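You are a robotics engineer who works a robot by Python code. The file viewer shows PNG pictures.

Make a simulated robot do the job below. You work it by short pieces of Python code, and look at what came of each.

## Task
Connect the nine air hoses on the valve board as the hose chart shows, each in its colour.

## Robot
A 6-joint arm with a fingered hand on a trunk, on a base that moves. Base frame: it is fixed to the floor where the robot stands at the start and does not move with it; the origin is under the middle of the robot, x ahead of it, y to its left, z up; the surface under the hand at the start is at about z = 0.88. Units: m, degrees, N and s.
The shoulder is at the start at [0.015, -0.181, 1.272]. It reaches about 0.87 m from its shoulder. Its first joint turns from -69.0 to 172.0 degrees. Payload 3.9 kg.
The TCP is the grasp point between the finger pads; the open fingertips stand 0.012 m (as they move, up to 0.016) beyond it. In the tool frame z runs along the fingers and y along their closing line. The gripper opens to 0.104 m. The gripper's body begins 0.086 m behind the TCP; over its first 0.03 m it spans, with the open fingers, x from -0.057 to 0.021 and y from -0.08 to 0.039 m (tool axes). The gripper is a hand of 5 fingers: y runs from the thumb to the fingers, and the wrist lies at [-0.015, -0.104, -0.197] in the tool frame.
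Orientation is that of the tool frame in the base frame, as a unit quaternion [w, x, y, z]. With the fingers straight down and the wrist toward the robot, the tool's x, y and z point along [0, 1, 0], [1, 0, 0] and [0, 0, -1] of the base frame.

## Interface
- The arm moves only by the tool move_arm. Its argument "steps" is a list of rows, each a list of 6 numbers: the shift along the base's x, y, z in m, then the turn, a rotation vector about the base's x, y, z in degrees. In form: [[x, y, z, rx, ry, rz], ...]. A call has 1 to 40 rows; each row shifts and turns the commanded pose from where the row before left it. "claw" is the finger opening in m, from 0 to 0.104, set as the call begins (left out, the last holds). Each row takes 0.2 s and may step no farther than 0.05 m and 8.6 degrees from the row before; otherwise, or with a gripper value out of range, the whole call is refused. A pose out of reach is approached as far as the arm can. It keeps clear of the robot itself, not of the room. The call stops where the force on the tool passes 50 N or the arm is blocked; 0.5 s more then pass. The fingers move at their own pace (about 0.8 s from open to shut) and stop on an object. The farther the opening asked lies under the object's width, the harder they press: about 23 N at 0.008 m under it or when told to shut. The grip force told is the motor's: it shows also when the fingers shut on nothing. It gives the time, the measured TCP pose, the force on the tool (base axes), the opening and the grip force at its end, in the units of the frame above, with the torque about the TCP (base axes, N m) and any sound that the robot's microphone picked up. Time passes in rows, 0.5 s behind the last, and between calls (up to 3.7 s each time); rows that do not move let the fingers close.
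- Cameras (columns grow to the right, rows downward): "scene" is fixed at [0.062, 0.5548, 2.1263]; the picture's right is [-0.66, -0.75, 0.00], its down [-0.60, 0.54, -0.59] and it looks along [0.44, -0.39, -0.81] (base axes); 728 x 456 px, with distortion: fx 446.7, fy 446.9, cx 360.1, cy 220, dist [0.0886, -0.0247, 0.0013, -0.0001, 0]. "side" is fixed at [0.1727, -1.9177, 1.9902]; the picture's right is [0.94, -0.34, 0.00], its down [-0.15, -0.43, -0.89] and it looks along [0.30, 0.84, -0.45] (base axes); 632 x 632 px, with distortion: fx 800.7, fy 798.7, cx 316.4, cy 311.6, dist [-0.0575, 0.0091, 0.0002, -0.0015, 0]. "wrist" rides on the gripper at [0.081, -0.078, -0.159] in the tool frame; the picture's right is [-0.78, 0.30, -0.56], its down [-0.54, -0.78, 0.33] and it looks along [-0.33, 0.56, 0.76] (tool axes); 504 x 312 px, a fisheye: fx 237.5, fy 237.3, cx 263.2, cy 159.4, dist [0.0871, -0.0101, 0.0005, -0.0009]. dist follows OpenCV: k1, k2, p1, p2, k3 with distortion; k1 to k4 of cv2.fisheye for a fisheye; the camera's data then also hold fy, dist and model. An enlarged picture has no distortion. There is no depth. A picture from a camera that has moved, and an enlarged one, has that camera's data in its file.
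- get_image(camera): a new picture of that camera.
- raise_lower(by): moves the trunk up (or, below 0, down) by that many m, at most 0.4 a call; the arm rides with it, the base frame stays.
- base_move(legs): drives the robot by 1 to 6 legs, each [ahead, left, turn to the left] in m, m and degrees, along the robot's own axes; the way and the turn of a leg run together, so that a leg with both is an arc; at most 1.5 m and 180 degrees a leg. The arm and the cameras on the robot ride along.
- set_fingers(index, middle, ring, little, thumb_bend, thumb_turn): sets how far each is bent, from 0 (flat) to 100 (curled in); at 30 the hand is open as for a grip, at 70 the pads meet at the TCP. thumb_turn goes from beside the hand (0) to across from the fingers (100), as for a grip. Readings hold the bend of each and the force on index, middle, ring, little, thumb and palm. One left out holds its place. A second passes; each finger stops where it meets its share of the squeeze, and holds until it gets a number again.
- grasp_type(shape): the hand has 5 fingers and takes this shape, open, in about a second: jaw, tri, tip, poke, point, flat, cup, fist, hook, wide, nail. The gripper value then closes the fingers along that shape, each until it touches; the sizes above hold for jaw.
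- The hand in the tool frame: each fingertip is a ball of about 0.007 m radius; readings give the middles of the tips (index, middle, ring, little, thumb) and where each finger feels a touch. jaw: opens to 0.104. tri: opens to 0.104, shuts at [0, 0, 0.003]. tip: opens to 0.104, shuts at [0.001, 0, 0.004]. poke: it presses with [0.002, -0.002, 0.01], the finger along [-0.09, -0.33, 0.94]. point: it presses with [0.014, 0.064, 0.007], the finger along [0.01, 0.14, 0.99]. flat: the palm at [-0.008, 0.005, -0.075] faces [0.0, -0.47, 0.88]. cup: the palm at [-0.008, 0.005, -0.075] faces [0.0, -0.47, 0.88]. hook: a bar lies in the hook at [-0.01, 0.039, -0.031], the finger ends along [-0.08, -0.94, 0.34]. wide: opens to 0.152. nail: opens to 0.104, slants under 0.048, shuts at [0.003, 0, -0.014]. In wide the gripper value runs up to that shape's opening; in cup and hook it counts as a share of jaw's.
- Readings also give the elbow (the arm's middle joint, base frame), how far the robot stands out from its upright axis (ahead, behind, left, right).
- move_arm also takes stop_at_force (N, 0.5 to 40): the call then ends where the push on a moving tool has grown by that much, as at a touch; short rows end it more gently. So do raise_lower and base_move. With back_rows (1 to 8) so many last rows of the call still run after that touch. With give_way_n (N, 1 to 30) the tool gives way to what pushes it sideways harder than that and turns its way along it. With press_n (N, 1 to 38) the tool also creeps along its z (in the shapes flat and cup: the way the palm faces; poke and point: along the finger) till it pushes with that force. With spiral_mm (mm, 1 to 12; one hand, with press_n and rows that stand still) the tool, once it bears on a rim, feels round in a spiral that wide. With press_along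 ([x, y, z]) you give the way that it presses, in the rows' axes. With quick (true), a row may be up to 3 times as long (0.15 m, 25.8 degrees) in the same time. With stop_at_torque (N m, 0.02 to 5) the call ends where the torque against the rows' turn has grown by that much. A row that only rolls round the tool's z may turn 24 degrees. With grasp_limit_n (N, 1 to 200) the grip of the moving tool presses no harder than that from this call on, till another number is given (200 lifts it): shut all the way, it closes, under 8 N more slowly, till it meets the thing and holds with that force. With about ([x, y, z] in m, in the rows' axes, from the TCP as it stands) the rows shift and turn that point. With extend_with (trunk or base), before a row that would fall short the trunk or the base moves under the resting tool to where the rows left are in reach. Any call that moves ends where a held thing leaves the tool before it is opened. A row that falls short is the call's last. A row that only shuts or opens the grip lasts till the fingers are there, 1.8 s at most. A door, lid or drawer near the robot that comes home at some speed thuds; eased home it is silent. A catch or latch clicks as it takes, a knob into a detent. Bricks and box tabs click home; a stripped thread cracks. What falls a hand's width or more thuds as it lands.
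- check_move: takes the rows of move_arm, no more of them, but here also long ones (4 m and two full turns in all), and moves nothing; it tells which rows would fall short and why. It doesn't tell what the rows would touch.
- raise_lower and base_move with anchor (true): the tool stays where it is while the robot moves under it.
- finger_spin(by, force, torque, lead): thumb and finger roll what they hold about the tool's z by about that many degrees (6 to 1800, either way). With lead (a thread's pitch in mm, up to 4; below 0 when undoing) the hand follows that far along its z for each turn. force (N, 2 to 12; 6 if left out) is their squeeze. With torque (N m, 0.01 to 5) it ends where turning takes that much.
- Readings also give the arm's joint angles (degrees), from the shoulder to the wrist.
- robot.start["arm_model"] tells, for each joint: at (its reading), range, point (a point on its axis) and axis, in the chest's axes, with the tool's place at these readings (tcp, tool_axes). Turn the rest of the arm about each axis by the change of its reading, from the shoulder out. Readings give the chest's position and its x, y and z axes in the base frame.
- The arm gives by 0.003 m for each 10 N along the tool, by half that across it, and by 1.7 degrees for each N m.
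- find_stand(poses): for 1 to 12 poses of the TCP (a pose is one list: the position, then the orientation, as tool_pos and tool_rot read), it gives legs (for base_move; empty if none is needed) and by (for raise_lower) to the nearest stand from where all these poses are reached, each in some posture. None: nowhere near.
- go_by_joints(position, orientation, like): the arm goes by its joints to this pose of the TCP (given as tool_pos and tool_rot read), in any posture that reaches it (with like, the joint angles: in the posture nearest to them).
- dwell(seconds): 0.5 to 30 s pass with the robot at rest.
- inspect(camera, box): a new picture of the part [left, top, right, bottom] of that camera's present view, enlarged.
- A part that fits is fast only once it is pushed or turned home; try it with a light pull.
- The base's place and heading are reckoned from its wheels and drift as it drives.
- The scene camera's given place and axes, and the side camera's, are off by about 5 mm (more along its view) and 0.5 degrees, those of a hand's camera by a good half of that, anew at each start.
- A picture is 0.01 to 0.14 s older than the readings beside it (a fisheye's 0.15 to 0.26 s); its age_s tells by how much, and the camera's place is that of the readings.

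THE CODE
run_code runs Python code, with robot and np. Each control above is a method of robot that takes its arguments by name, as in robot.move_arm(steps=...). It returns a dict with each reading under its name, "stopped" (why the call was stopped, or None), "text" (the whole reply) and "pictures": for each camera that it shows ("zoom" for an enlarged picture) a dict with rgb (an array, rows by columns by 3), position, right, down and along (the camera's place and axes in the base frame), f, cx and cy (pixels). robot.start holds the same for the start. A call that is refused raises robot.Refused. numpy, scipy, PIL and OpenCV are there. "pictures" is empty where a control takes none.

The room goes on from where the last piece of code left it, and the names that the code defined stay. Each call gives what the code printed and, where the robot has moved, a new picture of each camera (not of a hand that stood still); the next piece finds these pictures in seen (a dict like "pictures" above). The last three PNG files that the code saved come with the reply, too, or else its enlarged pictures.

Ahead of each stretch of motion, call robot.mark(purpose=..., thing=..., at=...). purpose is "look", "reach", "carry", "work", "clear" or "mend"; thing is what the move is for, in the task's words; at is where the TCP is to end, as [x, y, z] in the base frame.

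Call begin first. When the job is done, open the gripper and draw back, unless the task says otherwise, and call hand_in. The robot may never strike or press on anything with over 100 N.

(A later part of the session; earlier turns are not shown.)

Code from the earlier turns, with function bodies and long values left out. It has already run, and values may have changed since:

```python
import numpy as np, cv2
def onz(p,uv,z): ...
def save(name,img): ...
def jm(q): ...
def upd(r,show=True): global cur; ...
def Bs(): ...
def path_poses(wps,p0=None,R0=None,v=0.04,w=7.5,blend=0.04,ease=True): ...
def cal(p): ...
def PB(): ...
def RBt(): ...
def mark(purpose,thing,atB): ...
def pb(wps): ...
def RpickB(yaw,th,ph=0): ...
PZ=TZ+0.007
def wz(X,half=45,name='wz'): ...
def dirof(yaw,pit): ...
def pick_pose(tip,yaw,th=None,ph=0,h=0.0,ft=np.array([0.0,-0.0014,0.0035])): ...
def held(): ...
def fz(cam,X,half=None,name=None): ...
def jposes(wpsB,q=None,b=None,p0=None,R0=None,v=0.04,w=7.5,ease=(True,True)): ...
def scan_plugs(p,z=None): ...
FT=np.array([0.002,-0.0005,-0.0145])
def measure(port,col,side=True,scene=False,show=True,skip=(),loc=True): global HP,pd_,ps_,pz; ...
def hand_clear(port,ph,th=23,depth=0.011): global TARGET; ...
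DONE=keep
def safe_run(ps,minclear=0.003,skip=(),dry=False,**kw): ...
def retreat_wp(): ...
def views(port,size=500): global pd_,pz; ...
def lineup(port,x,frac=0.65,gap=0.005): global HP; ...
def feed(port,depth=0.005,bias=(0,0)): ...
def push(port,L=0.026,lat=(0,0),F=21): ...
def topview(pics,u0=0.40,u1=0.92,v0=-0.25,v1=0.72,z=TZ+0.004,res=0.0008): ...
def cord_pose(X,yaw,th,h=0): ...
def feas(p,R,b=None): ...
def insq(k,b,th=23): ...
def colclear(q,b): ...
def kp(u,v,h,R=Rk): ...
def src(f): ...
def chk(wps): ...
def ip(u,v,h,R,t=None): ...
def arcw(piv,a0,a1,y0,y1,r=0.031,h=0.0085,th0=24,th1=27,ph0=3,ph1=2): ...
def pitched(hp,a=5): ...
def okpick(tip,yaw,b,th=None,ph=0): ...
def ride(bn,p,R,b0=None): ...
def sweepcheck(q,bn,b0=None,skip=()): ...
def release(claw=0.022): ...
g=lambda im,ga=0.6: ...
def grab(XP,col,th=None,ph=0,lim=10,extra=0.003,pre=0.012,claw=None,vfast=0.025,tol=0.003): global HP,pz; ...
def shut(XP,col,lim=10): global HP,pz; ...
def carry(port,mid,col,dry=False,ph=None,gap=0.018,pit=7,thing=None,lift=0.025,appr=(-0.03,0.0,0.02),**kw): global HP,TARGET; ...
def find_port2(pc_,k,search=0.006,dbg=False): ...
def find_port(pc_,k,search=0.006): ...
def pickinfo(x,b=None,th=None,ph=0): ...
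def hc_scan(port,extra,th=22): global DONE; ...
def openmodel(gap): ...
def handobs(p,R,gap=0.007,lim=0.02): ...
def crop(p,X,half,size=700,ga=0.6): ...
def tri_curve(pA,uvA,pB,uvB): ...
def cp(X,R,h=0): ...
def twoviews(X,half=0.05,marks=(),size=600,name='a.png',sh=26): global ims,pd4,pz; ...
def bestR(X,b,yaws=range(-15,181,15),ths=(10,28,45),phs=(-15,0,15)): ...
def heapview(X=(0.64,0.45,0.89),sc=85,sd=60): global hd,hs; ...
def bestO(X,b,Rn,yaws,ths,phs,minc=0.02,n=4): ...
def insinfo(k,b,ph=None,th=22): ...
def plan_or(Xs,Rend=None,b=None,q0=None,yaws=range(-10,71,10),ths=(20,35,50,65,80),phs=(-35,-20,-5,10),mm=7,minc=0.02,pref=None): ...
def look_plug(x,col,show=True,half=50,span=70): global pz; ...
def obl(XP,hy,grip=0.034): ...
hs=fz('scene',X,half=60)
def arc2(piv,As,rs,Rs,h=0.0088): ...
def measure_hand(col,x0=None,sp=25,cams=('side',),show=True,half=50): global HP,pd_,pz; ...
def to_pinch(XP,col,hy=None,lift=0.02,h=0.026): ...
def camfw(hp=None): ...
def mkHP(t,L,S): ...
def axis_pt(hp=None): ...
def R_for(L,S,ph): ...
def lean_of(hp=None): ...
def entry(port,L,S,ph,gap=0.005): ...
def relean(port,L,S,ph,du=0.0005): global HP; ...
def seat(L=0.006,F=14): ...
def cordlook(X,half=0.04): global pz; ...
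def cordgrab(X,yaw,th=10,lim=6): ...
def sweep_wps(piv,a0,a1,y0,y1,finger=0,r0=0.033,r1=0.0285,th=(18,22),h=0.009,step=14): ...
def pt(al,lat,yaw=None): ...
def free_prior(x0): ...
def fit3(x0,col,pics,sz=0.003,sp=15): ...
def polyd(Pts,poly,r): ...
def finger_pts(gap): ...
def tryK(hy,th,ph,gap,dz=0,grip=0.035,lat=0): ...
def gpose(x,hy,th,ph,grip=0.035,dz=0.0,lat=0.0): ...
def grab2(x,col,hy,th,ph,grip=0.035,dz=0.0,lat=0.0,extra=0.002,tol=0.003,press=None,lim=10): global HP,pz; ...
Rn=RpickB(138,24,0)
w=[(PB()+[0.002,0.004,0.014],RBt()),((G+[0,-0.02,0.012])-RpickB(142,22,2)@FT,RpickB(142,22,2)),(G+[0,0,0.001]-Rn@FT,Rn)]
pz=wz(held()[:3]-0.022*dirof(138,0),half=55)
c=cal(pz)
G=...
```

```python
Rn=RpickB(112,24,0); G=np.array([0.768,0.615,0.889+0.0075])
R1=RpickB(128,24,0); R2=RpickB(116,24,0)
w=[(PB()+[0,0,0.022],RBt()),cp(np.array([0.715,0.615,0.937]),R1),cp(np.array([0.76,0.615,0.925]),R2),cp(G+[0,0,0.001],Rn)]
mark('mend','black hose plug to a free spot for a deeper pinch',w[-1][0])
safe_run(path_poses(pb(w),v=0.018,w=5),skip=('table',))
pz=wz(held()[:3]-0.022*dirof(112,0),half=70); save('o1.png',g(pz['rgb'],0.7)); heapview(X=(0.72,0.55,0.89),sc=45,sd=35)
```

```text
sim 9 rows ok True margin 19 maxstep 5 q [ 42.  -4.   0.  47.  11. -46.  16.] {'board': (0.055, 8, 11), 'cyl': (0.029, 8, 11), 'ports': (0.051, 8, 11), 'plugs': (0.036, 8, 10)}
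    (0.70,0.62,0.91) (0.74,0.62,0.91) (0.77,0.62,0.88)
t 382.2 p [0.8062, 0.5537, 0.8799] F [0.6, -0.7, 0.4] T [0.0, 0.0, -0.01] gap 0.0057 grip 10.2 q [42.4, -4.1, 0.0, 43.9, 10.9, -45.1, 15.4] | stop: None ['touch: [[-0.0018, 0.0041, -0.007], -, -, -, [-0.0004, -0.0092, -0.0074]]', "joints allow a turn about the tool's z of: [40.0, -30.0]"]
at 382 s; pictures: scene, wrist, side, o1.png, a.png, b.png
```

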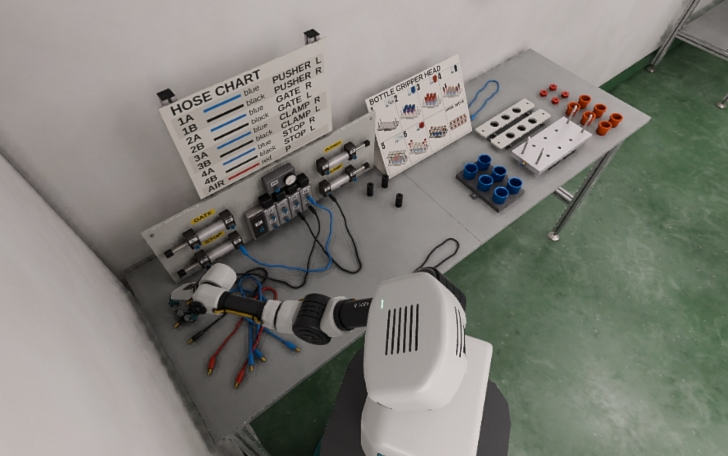

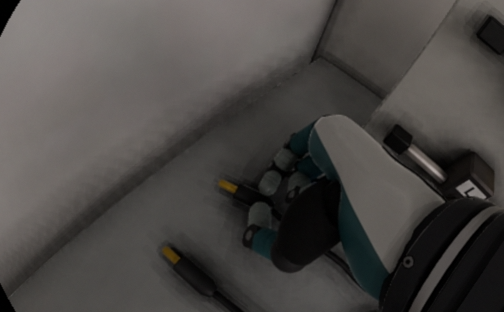

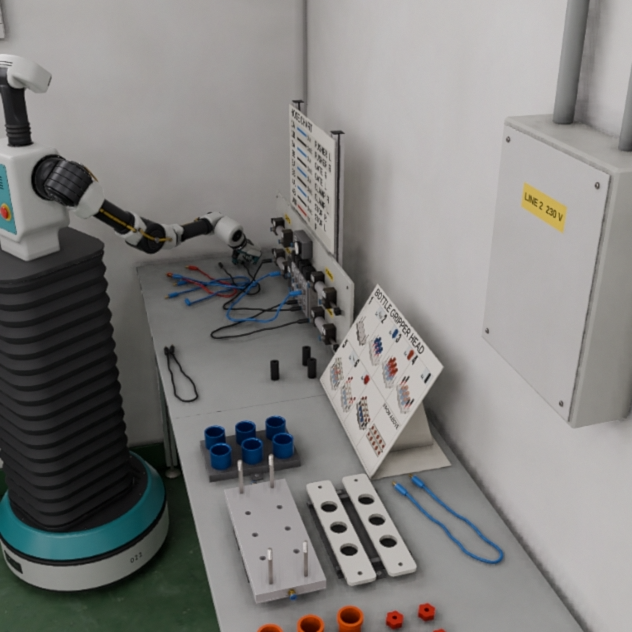

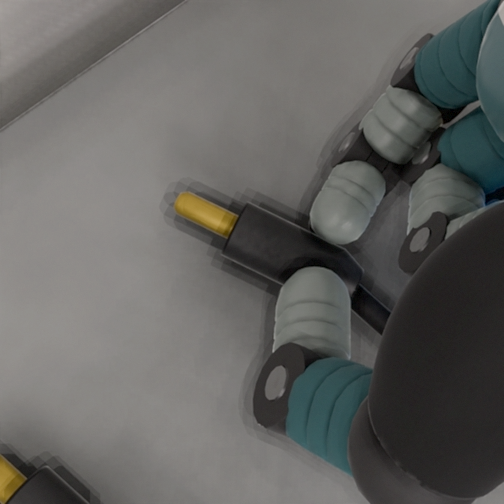

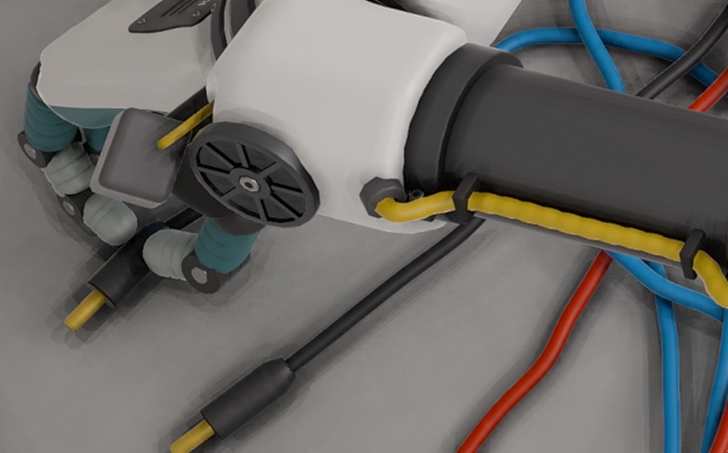

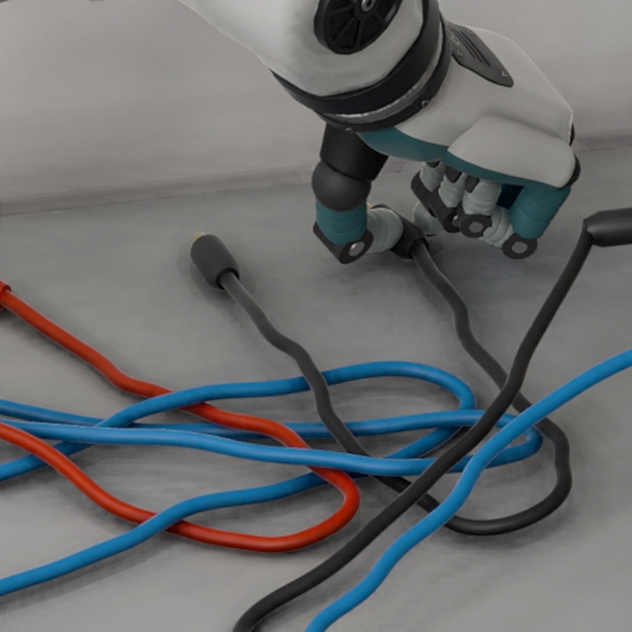

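```python
x0=held(); x0[2]=PZ; x0[4]=0
upd(robot.move_arm(steps=[[0]*6],claw=0.023))
XP=look_plug(x0,'black'); print(XP)
```

```text
t 383.5 p [0.8061, 0.5539, 0.8801] F [-0.6, 0.4, -0.4] T [0.02, 0.01, 0.05] gap 0.0228 grip 0.1 q [42.3, -4.1, 0.0, 43.9, 10.9, -45.1, 15.4] | stop: None ['mean force: [0.03, -0.21, -0.11]', "joints allow a turn about the tool's z of: [40.0, -30.0]"]
plug [  0.7536   0.6493   0.889  108.009    0.0173] [41] moved [ 0.6 -1.2 -0. ] -0.4 True
[  0.7536   0.6493   0.889  108.009    0.0173]
at 383 s; pictures: scene, wrist, side, o1.png
```

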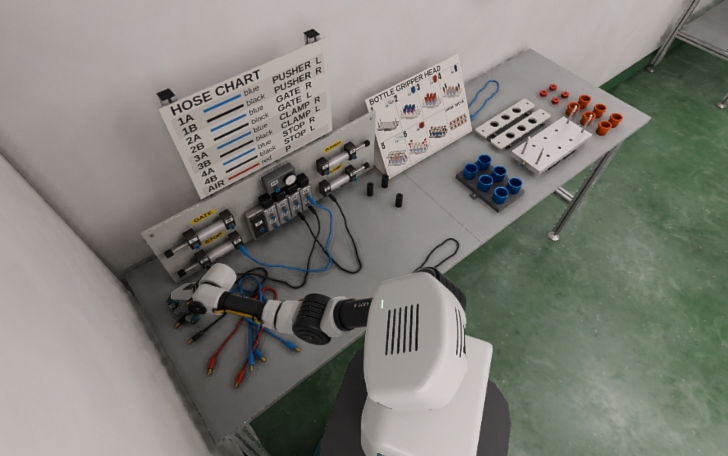

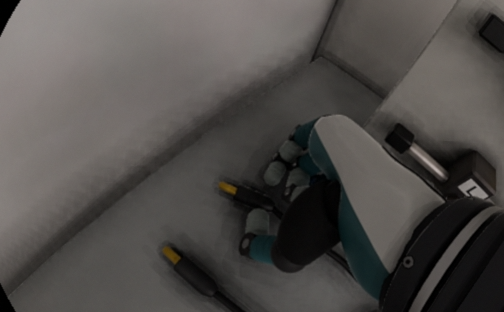

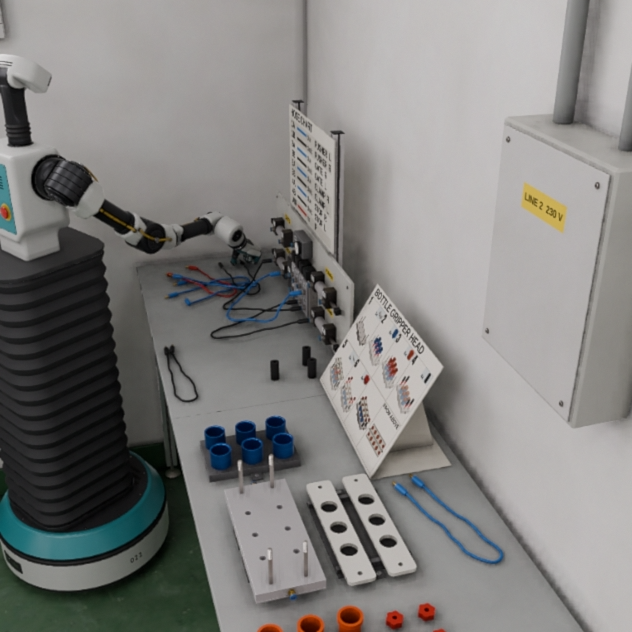

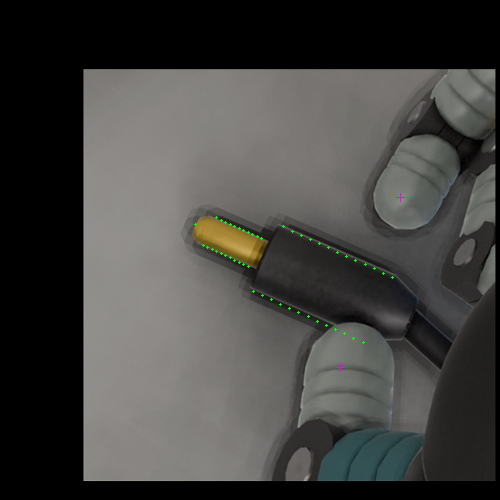

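```python
xg=obl(XP,108,0.036)
mark('reach','black hose plug for 2B',pick_pose(xg[:3],xg[3],h=0,ft=FT)[0])
print(grab(xg,'black',extra=0.004,pre=0.005,vfast=0.006)); print(camfw())
K2=scan_plugs(cal(hs)); print(K2)
```

```text
t 385.1 p [0.8035, 0.5543, 0.875] F [0.4, -0.2, 0.7] T [-0.01, 0.02, -0.02] gap 0.0232 grip 0.2 q [40.2, -3.8, 0.0, 45.3, 12.4, -42.0, 20.0] | stop: stopped in row 4: the force on the tool changed by as much as was asked; the commanded pose now lies on the row's line, as far along as the tool got ['touch: [-, -, -, -, [-0.0013, -0.022, -0.0067]]', "joints allow a turn about the tool's z of: [40.0, -30.0]", "stopped in row 4: the force on the tool changed by as much as was asked; the commanded pose now lies on the row's line, as far along as the tool got"]
  down: err [ 1.4 -0.4  0.8] tips z [0.8878 0.8894] [None, None, None, None, array([0.7454, 0.6088, 0.8814])]
t 387.4 p [0.8031, 0.556, 0.8739] F [1.1, -0.4, 2.8] T [-0.02, 0.04, -0.01] gap 0.0083 grip 10.3 q [40.1, -3.9, 0.0, 45.1, 12.4, -41.7, 20.0] | stop: None ['mean force: [-0.13, -0.36, 2.46]', 'touch: [[0.0055, 0.0066, -0.0114], -, -, -, [0.0032, -0.0082, -0.0137]]', "joints allow a turn about the tool's z of: [40.0, -30.0]"]
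  closed [array([0.771 , 0.6228, 0.8876]), None, None, None, array([0.7578, 0.6153, 0.8886])] [10.5, 0.0, 0.0, 0.0, 10.1, 0.0]
in hand: tip [ 0.0329 -0.0059  0.0018] lean 28.3 skew -5.9 grip@32.3 mm, axis beyond contacts -0.8 mm, lateral -1.8
True
-26.7
[('black', array([  0.6856,   0.4288,   0.889 , 149.0567,  -0.0002]), 17, 0.73), ('black', array([  0.8064,   0.5789,   0.889 , 335.4258,  -0.0003]), 12, 0.77), ('black', array([  0.7543,   0.6514,   0.889 , 104.2297,   0.0013]), 31, 0.73), ('black', array([ 0.688 ,  0.6419,  0.889 , 94.2765, -0.0011]), 39, 0.75), ('black', array([  0.5662,   0.4926,   0.889 , 163.9599,  -0.0002]), 19, 0.48)]
at 387 s; pictures: scene, wrist, side, o1.png
```

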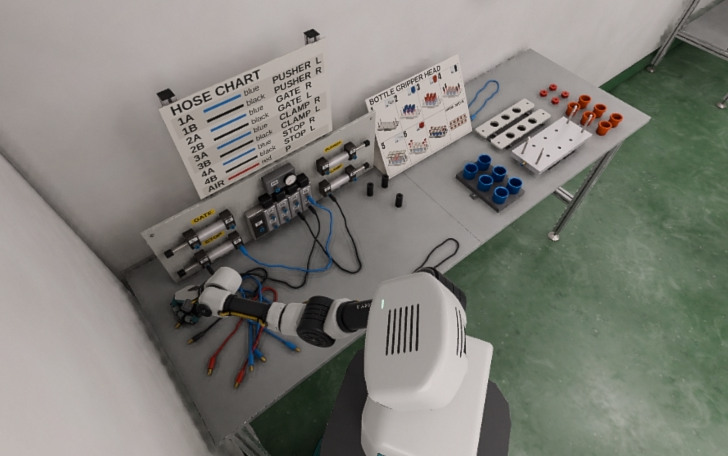

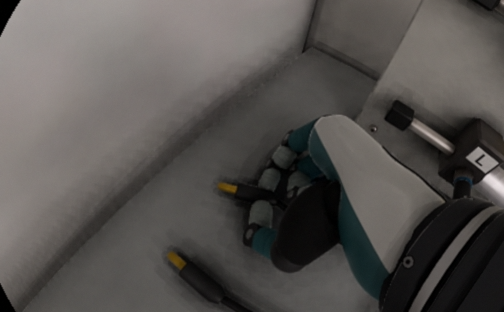

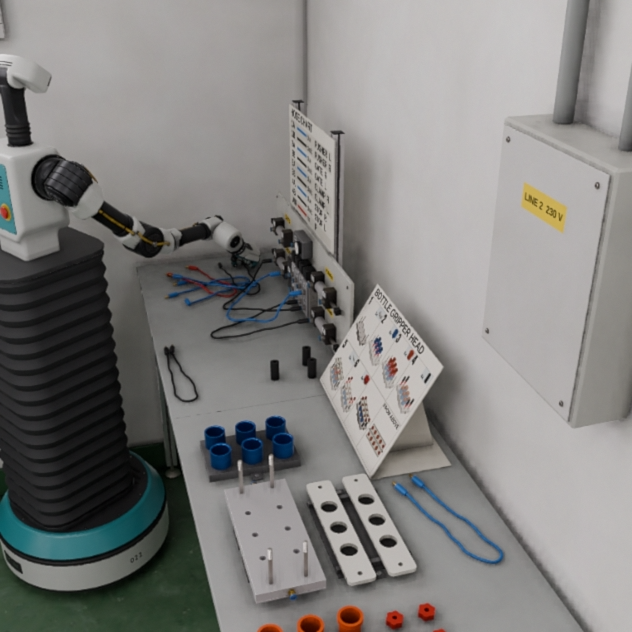

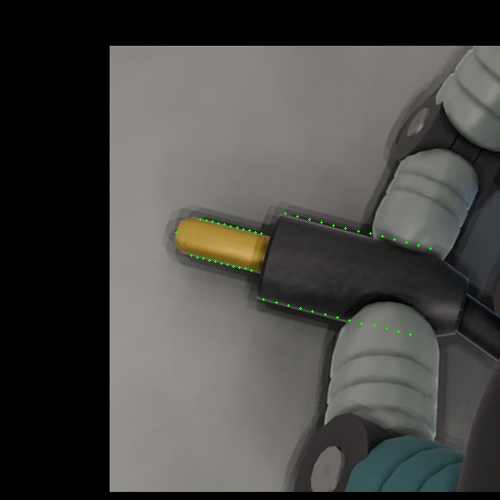

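```python
Xs=[np.array(x) for x in ([0.765,0.605,0.93],[0.745,0.565,1.02],[0.72,0.52,1.11],[0.70,0.48,1.19])]
pref=lambda i,k: (k[1]-[35,55,70,75][i])**2*0.5+abs(k[2])*2
W=plan_or(Xs,yaws=range(0,111,10),ths=(35,50,65,80),phs=(-30,-15,0,15),pref=pref)
ps=jposes(W,v=0.03); safe_run(ps,skip=('table',),dry=True)
```

```text
[((100, 35, 0), 20), ((90, 50, 0), 22), ((90, 65, 0), 32), ((90, 65, -15), 20)]
  sim 13 rows ok True margin 20 maxstep 10 q [ 11.  17.   0. 124.  25. -52.  62.] {'cyl': (0.036, 0, 11), 'ports': (0.041, 1, 11), 'plugs': (0.027, 1, 11)}
    (0.77,0.62,0.89) (0.75,0.59,0.97) (0.74,0.56,1.05) (0.72,0.52,1.12) (0.70,0.49,1.18)
NOT RUN True {} every row is in reach
at 387 s; pictures: scene, wrist, side
```

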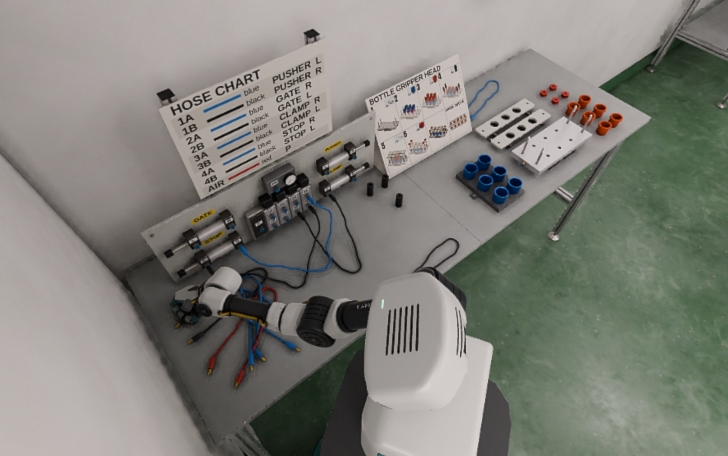

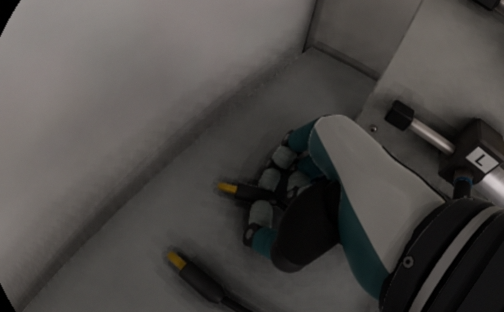

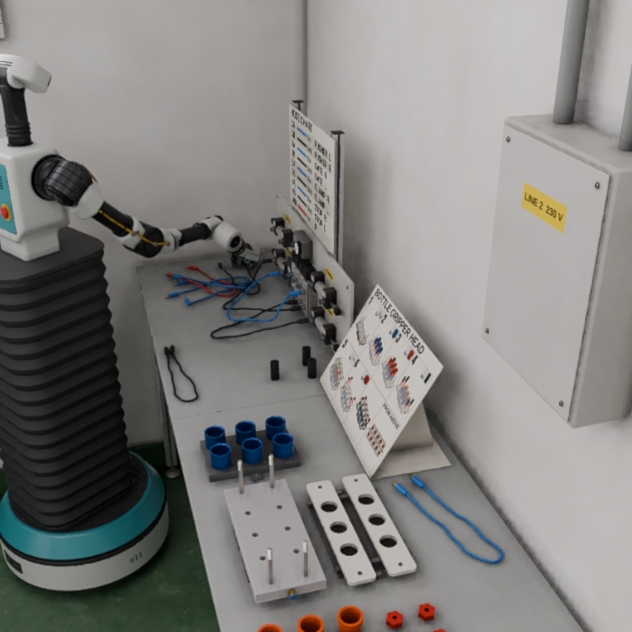

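```python
W=[cp(Xs[0],RpickB(102,33,0)),cp(Xs[1],RpickB(92,48,0)),cp(Xs[2],RpickB(85,60,0)),cp(np.array([0.705,0.49,1.17]),RpickB(78,65,0))]
mark('carry','black hose end to port 2B',W[-1][0])
safe_run(jposes(W,v=0.025),skip=('table',))
heapview(X=(0.70,0.47,0.97),sc=70,sd=75)
```

```text
sim 14 rows ok True margin 20 maxstep 9 q [ 15.   4.   0. 123.   8. -66.  73.] {'cyl': (0.035, 0, 11), 'ports': (0.042, 1, 11), 'plugs': (0.03, 1, 11)}
    (0.76,0.61,0.91) (0.75,0.59,0.98) (0.74,0.56,1.04) (0.72,0.53,1.11) (0.71,0.50,1.16)
t 390.6 p [0.7377, 0.4398, 1.1597] F [0.2, 0.0, -1.4] T [-0.05, -0.02, -0.02] gap 0.0079 grip 10.1 q [14.9, 3.0, 0.0, 121.9, 7.3, -66.5, 71.9] | stop: None ['touch: [[0.005, 0.0049, -0.0126], -, -, -, [0.0044, -0.0074, -0.0141]]', "joints allow a turn about the tool's z of: [60.0, -210.0]"]
at 391 s; pictures: scene, wrist, side, a.png, b.png
```

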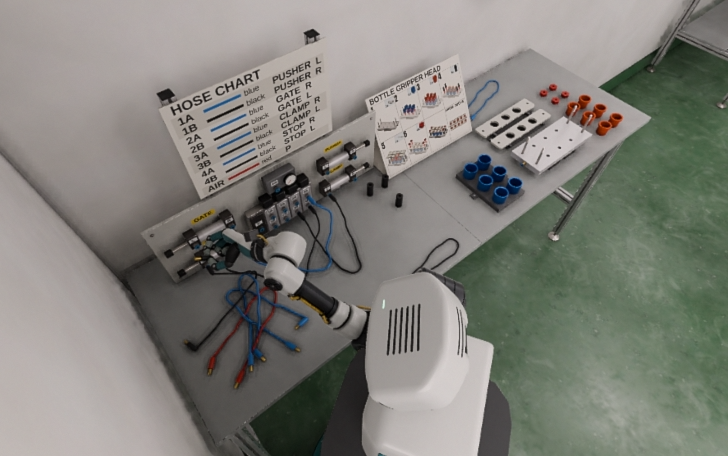

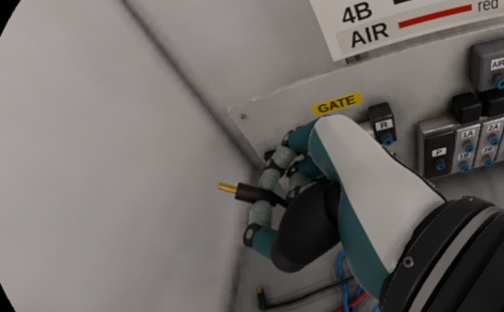

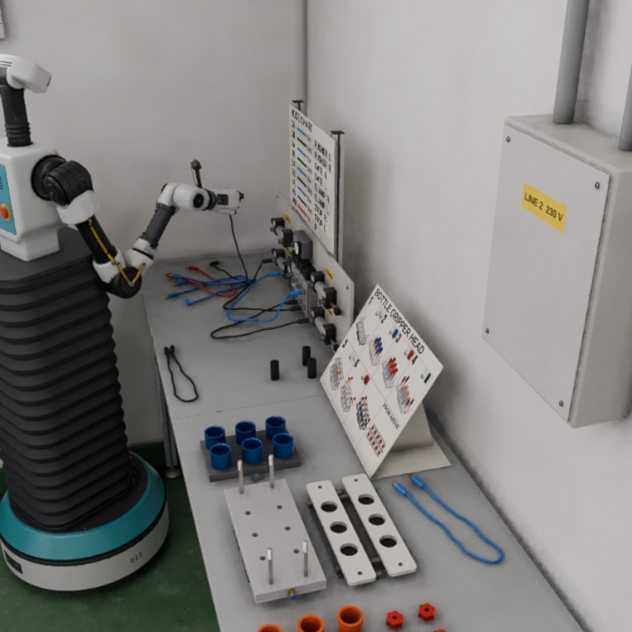

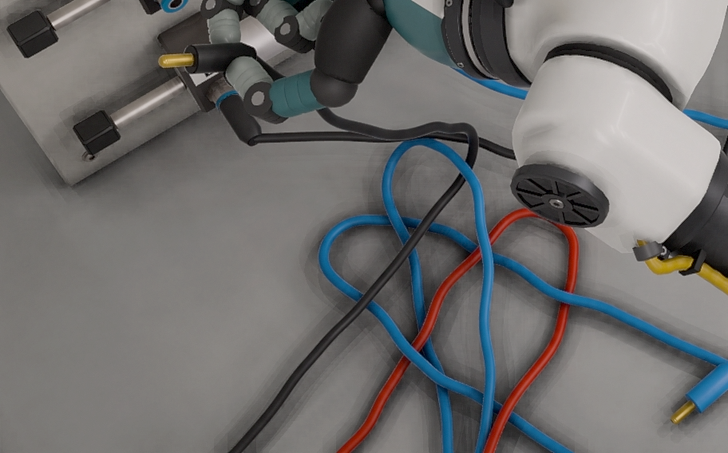

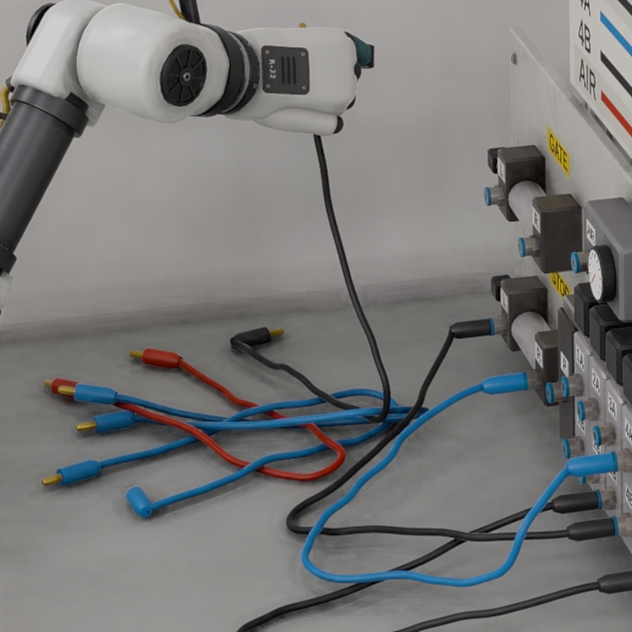

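```python
Xs=[np.array(x) for x in ([0.69,0.37,1.17],[0.665,0.24,1.13],[0.645,0.135,1.055],[0.69,0.145,0.99])]
pref=lambda i,k: (k[1]-[65,55,45,35][i])**2*0.5+abs(k[2])*2+(k[0]-[45,20,0,0][i])**2*0.3
W=plan_or(Xs,yaws=range(-20,71,10),ths=(35,45,55,65),phs=(-20,-10,0,10),pref=pref)
if W: carry('2B',W,'black',lift=0,dry=True)
print([ (ph,hand_clear('2B',ph)) for ph in (-12,-8,-4,0,4,8,12)])
```

```text
[((50, 55, 0), 12), ((30, 45, -10), 10), ((10, 35, -20), 14), ((10, 35, -10), 23)]
final q [ 35.  15.   0.  52. -33. -91. 127.]
  sim 19 rows ok True margin 10 maxstep 11 q [ 27.  15.   0.  65. -32. -97. 126.] {'board': (0.048, 18, 28), 'valve': (0.045, 18, 28), 'reg': (0.046, 18, 28), 'cyl': (0.057, 18, 28), 'ports': (0.042, 18, 15), 'plugs': (0.02, 18, 18)}
    (0.71,0.49,1.16) (0.70,0.39,1.17) (0.68,0.29,1.13) (0.66,0.19,1.09) (0.67,0.14,1.01) (0.73,0.17,0.95) (0.79,0.21,0.93)
NOT RUN True {} every row is in reach
[(-12, (4, 'ports', 15)), (-8, (5, 'ports', 15)), (-4, (5, 'ports', 15)), (0, (6, 'plugs', 20)), (4, (3, 'plugs', 20)), (8, (1, 'plugs', 20)), (12, (-7, 'reg', 28))]
at 391 s; pictures: scene, wrist, side
```

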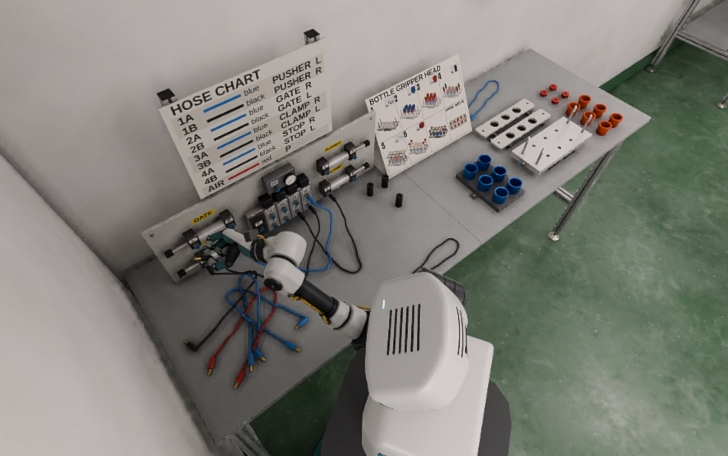

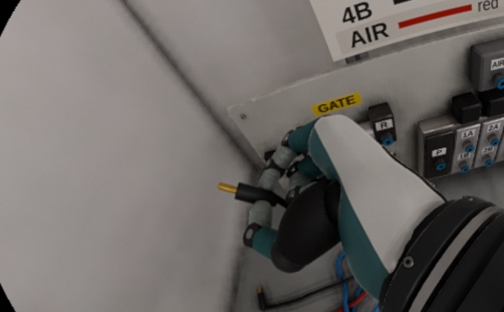

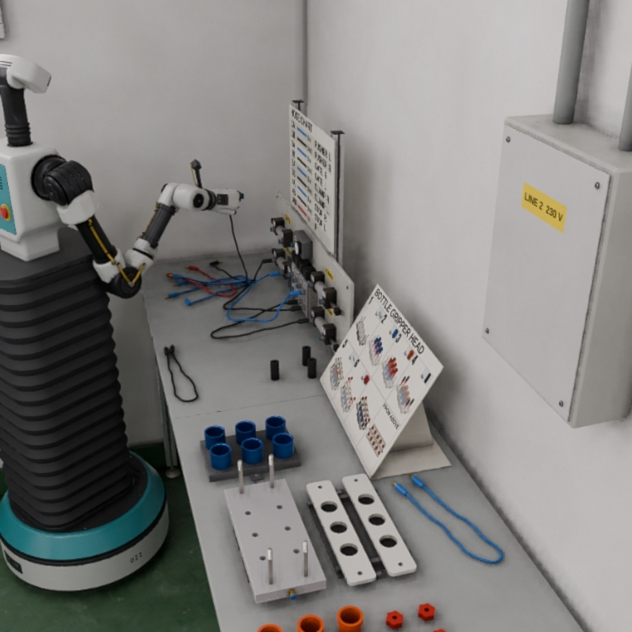

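```python
mark('carry','black hose end to port 2B',W[2][0])
safe_run(jposes(W[:3],v=0.03),skip=('table',))
heapview(X=(0.70,0.47,0.92),sc=90,sd=75)
```

```text
sim 15 rows ok True margin 10 maxstep 7 q [ -13.   25.    0.  121.  -42. -101.  116.] {}
    (0.71,0.43,1.17) (0.69,0.35,1.15) (0.68,0.26,1.12) (0.66,0.19,1.09) (0.65,0.13,1.04)
t 394.7 p [0.6555, 0.0756, 1.0424] F [0.7, -0.3, -0.6] T [-0.01, 0.01, 0.0] gap 0.0069 grip 10.0 q [-11.9, 23.1, 0.0, 120.3, -43.9, -100.5, 113.3] | stop: None ['touch: [[0.0028, 0.0046, -0.0142], -, -, -, [0.003, -0.0082, -0.0151]]', "joints allow a turn about the tool's z of: [20.0, -50.0]"]
at 395 s; pictures: scene, wrist, side, a.png, b.png
```

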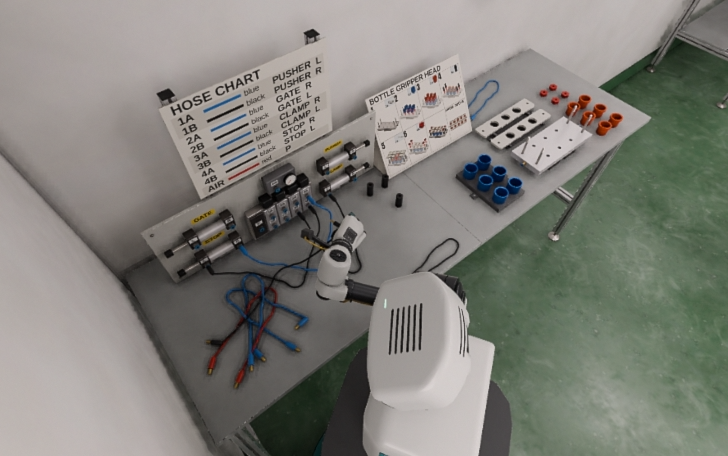

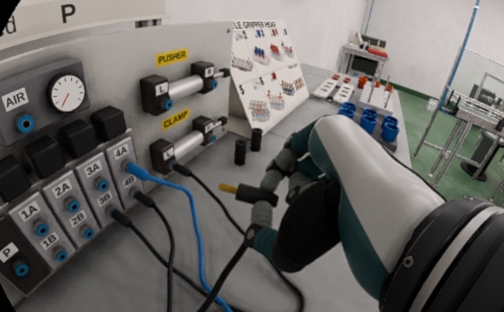

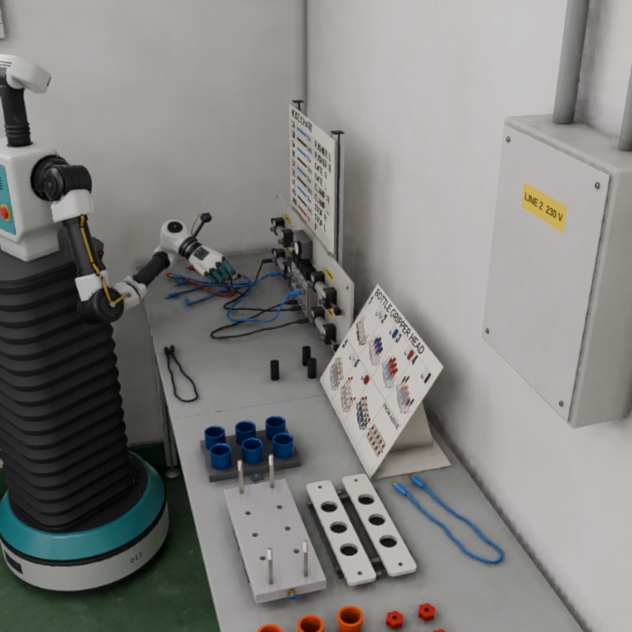

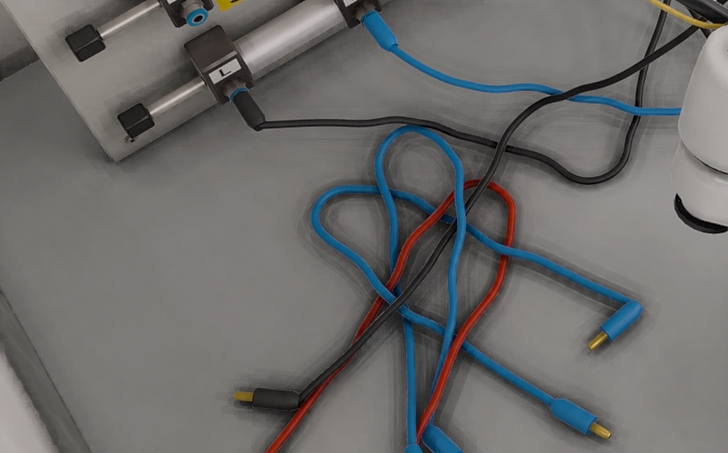

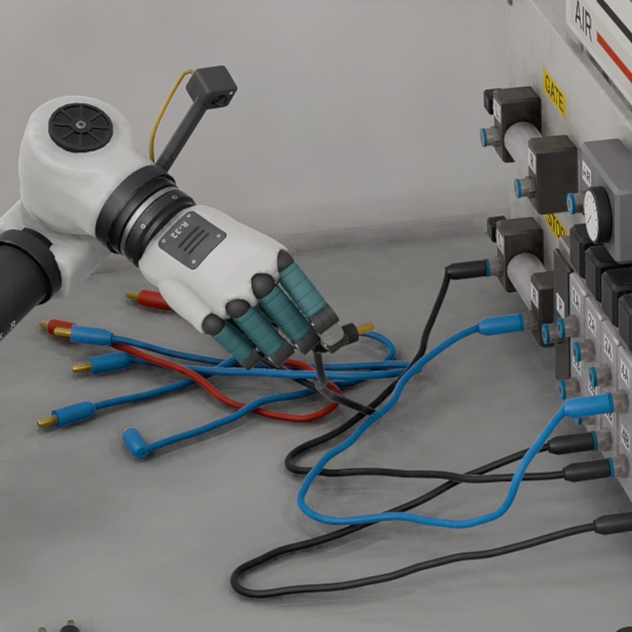

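```python
measure_hand('black')
if carry('2B',W[3:],'black',lift=0,pit=2):
    x2=measure('2B','black')
```

```text
tri [ 1.2 -0.9 -0.7] 0.7
[ 0.6833  0.1453  1.0581 14.7173  3.7233]
in hand: tip [ 0.0343 -0.0042  0.0028] lean 28.0 skew -3.8 grip@36.1 mm, axis beyond contacts 0.7 mm, lateral -0.0
[ 0.6826  0.1457  1.0583 15.9552  5.0728] [45, 35]
final q [ 31.  15.   0.  57. -34. -89. 128.]
  sim 7 rows ok True margin 16 maxstep 11 q [ 23.  15.   0.  70. -34. -94. 127.] {'valve': (0.059, 6, 28), 'ports': (0.045, 6, 15), 'plugs': (0.021, 6, 18)}
    (0.67,0.14,1.03) (0.73,0.17,0.95) (0.79,0.21,0.93)
t 396.6 p [0.795, 0.144, 0.9236] F [-0.9, -0.5, 0.0] T [0.03, 0.02, -0.05] gap 0.0069 grip 10.4 q [23.2, 13.0, 0.0, 68.2, -36.2, -93.9, 127.7] | stop: None ['touch: [[0.0029, 0.0045, -0.0138], -, -, -, [0.0032, -0.0073, -0.0134]]', "joints allow a turn about the tool's z of: [50.0, -280.0]"]
loc shift [-1.   0.4  2.4] -0.04 [('2B', np.float64(0.2)), ('CLAMP R', np.float64(1.4)), ('P', np.float64(0.0)), ('1A', np.float64(0.2)), ('1B', np.float64(0.1)), ('2A', np.float64(0.1)), ('2B', np.float64(0.0)), ('3A', np.float64(0.1))]
tri [ 0.4 -0.4 -0.8] 0.1
in hand: tip [ 0.0325 -0.0027  0.0064] lean 29.0 skew -3.8 grip@35.5 mm, axis beyond contacts 3.3 mm, lateral 1.1
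tip-port mm [-20.2   1.3  -4.5] yaw -0.4 pitch -3.0 [44, 32]
at 397 s; pictures: scene, wrist, side, o1.png
```

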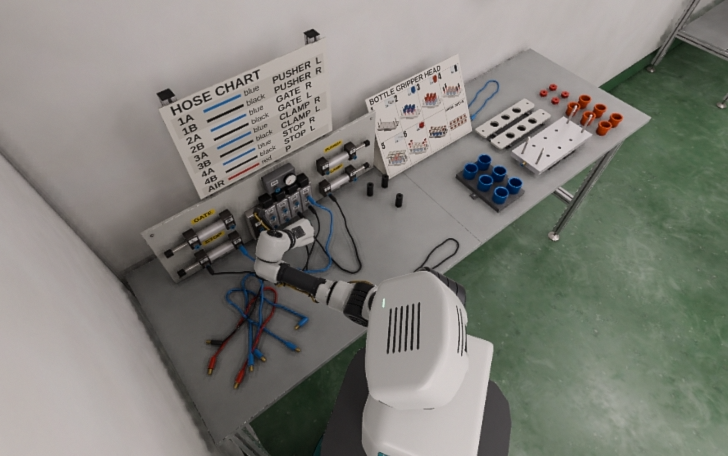

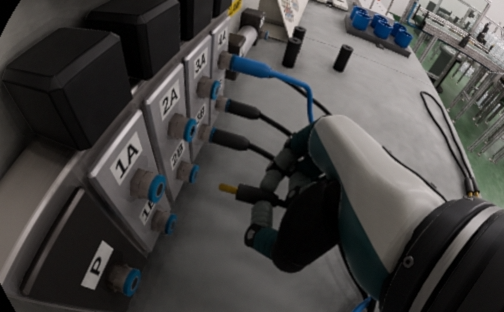

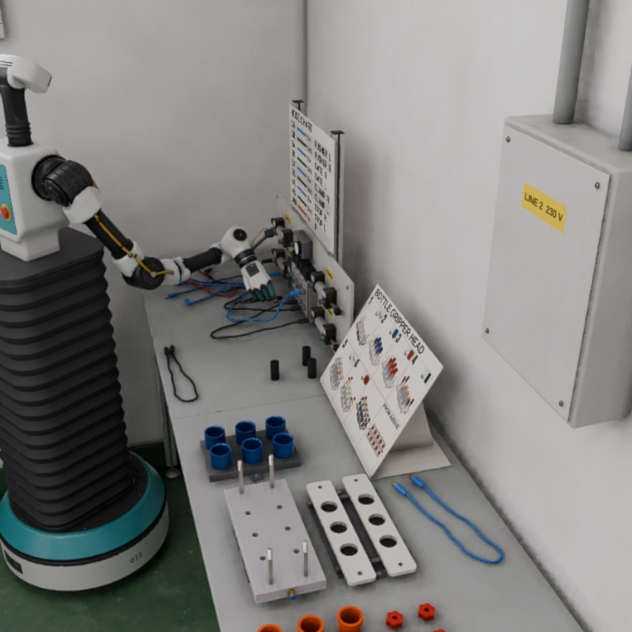

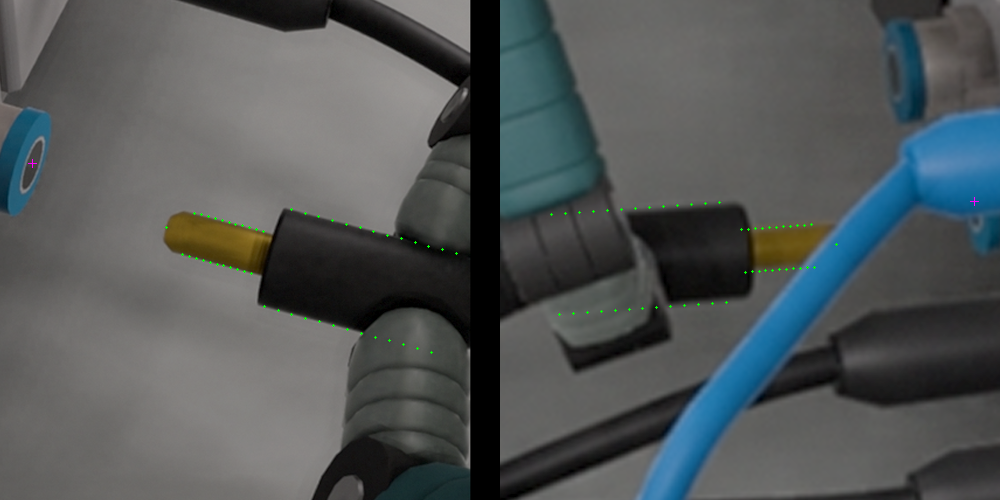

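```python
mark('work','push the black hose end into 2B',PB()+[0.04,0,0])
if lineup('2B',x2):
    feed('2B'); views('2B')
```

```text
sim 9 rows ok True margin 21 maxstep 2 q [ 31.  15.   0.  56. -36. -87. 130.] {'board': (0.029, 8, 28), 'chart': (0.041, 8, 28), 'valve': (0.017, 8, 15), 'reg': (0.042, 8, 28), 'cyl': (0.047, 8, 28), 'ports': (0.004, 8, 15), 'plugs': (0.01, 8, 20)}
t 398.0 p [0.8096, 0.1388, 0.928] F [0.0, 0.1, -0.3] T [0.02, 0.02, -0.04] gap 0.0069 grip 9.6 q [24.2, 13.8, 0.0, 66.5, -36.2, -91.4, 128.7] | stop: None ['touch: [[0.0025, 0.0042, -0.0143], -, -, -, [0.0031, -0.0072, -0.0139]]', "joints allow a turn about the tool's z of: [50.0, -280.0]"]
  off [-5.6 -2.5  1. ]
t 399.1 p [0.8179, 0.14, 0.9262] F [-2.4, -1.2, 0.9] T [0.01, -0.04, 0.02] gap 0.0069 grip 10.0 q [26.1, 13.7, 0.0, 63.2, -36.5, -90.1, 129.3] | stop: None ['touch: [[0.0024, 0.0051, -0.0134], -, -, -, [0.0029, -0.0073, -0.0148]]', "joints allow a turn about the tool's z of: [50.0, -280.0]"]
  fed [ 2.6 -0.7 -0.8] F [-2.3 -1.4  0.9] [9.8, 0.1, 0.0, 0.0, 9.2, 0.0]
at 399 s; pictures: scene, wrist, side, o1.png
```

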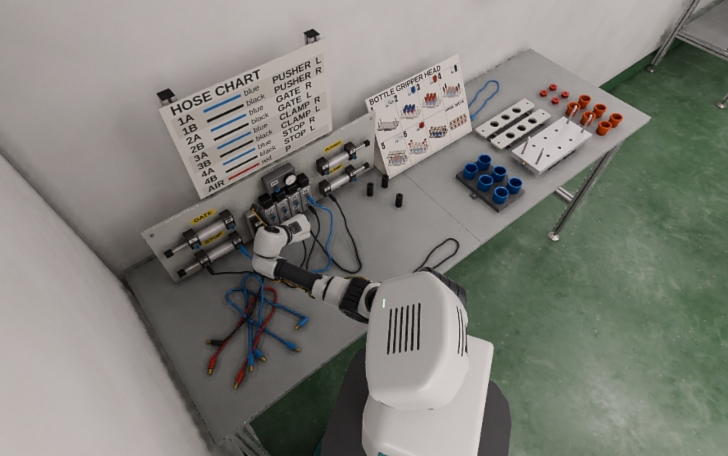

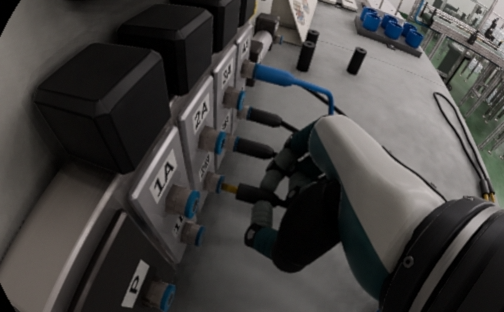

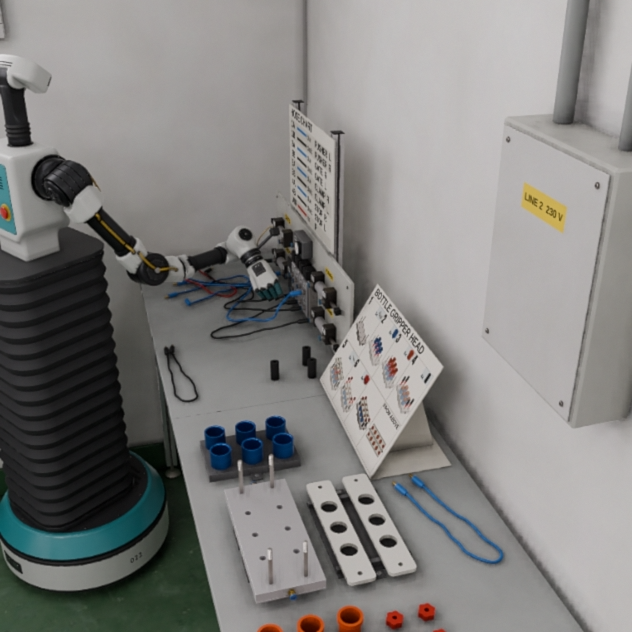

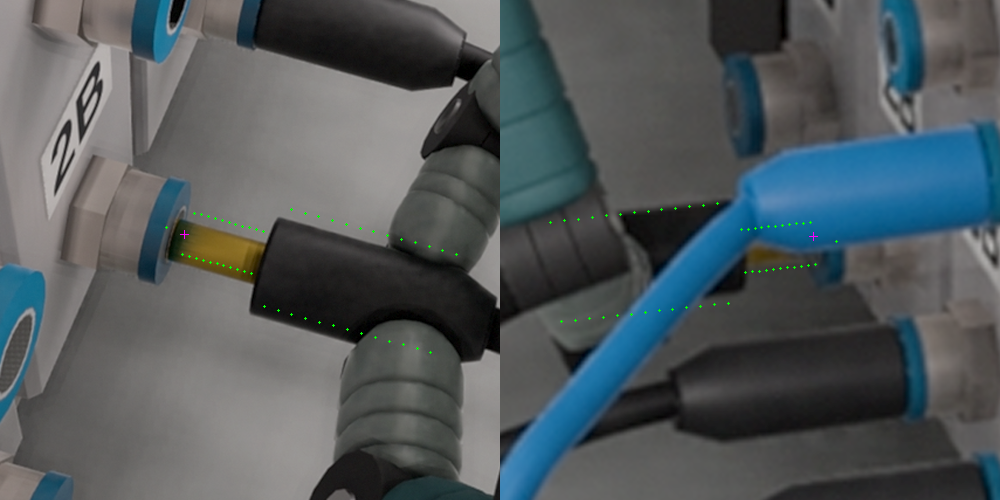

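```python
ok=push('2B',L=0.024); print(ok); views('2B')
```

```text
t 401.3 p [0.8336, 0.1393, 0.9253] F [-20.7, 2.6, 1.3] T [-0.02, -0.23, -0.01] gap 0.0067 grip 22.3 q [30.2, 14.2, 0.0, 55.9, -36.5, -87.1, 130.4] | stop: None ['touch: [[0.0038, 0.0062, -0.01], -, -, -, [-0.0003, -0.0071, -0.0137]]', "joints allow a turn about the tool's z of: [50.0, -280.0]", 'heard: snap']
  pushed [15.7  0.5 -0.9] F [-20.8   1.    1.3] [23.7, 0.1, 0.0, 0.1, 22.9, 0.1]
True
at 401 s; pictures: scene, wrist, side, o1.png
```

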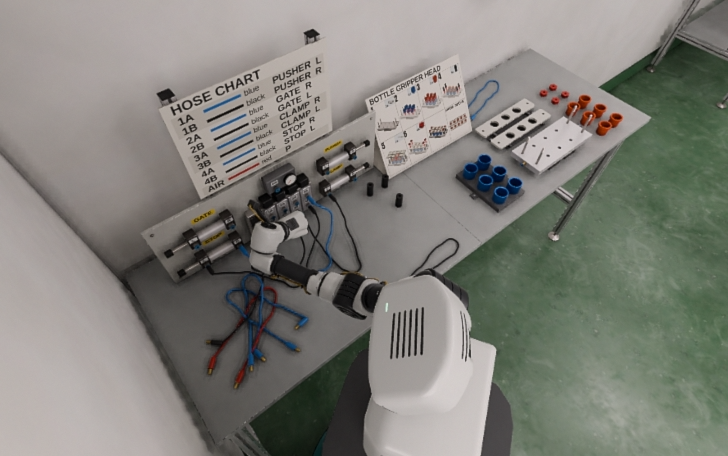

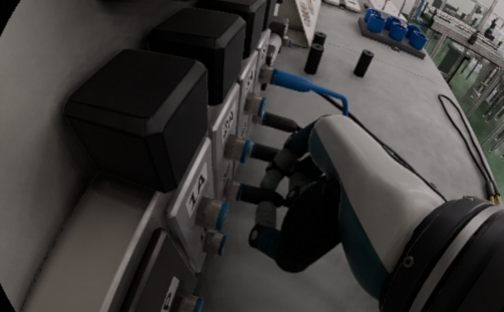

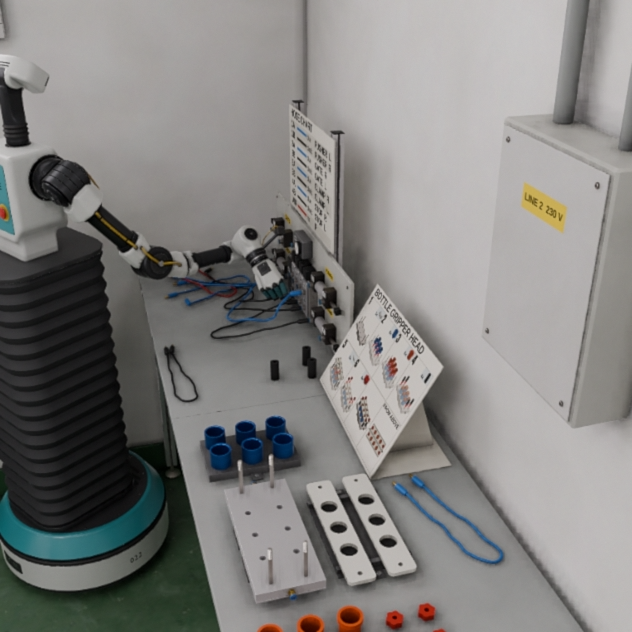

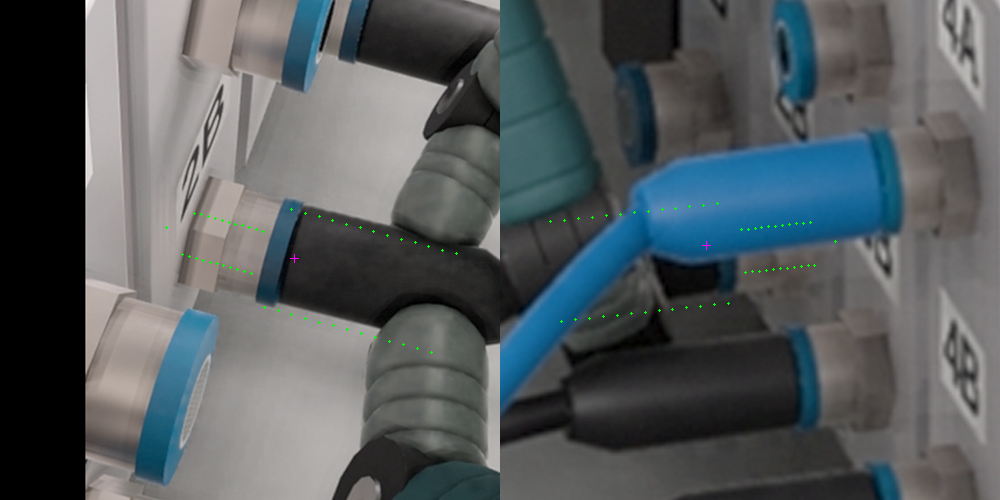

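```python
DONE.add('2B'); TARGET=None; release(0.019)
safe_run(path_poses(pb(retreat_wp()),v=0.015,w=6),skip=('plugs',))
hs=fz('scene',np.array([0.65,0.55,0.89]),half=55); save('a.png',topview([cal(hs)],u0=0.48,u1=0.85,v0=0.35,v1=0.72,res=0.0005))
for c_,x_,n_,s_ in scan_plugs(cal(hs)): print(c_,x_.round(3),n_,s_)
hd=fz('side',np.array([0.65,0.55,0.89]),half=35); save('b.png',g(hd['rgb'],0.7))
```

```text
t 402.1 p [0.845, 0.1388, 0.9251] F [1.0, 1.3, 0.5] T [-0.06, 0.03, -0.01] gap 0.0204 grip 0.1 q [30.9, 14.2, 0.0, 55.3, -36.7, -86.5, 130.3] | stop: None ['touch: [[-0.0004, 0.0402, -0.0174], -, -, -, -]', "joints allow a turn about the tool's z of: [50.0, -280.0]"]
  sim 5 rows ok True margin 18 maxstep 5 q [ 25.  15.   0.  74. -35. -97. 125.] {'board': (0.03, 0, 28), 'chart': (0.04, 0, 28), 'valve': (0.017, 0, 15), 'reg': (0.043, 0, 28), 'cyl': (0.05, 0, 28), 'ports': (0.006, 0, 15)}
    (0.82,0.21,0.95) (0.80,0.21,0.97)
t 403.6 p [0.8022, 0.1459, 0.9669] F [-0.5, 0.3, 0.6] T [-0.01, -0.03, 0.0] gap 0.0194 grip 0.1 q [24.1, 13.7, 0.0, 74.1, -36.6, -97.4, 124.3] | stop: None ["joints allow a turn about the tool's z of: [50.0, -270.0]"]
black [  0.607   0.428   0.889 132.803  -0.001] 13 0.65
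black [  0.583   0.467   0.889 178.581  -0.001] 6 0.66
black [  0.579   0.483   0.889 127.205  -0.001] 28 0.67
black [  0.574   0.488   0.889 307.982  -0.002] 23 0.66
black [ 0.66   0.602  0.889 45.073 -0.001] 37 0.8
red [  0.616   0.584   0.889 299.773  -0.002] 19 0.81
blue [  0.511   0.501   0.889 189.778   0.013] 52 0.99
blue [  0.519   0.539   0.889 152.326   0.007] 32 1.0
at 404 s; pictures: scene, wrist, side, a.png, b.png
```

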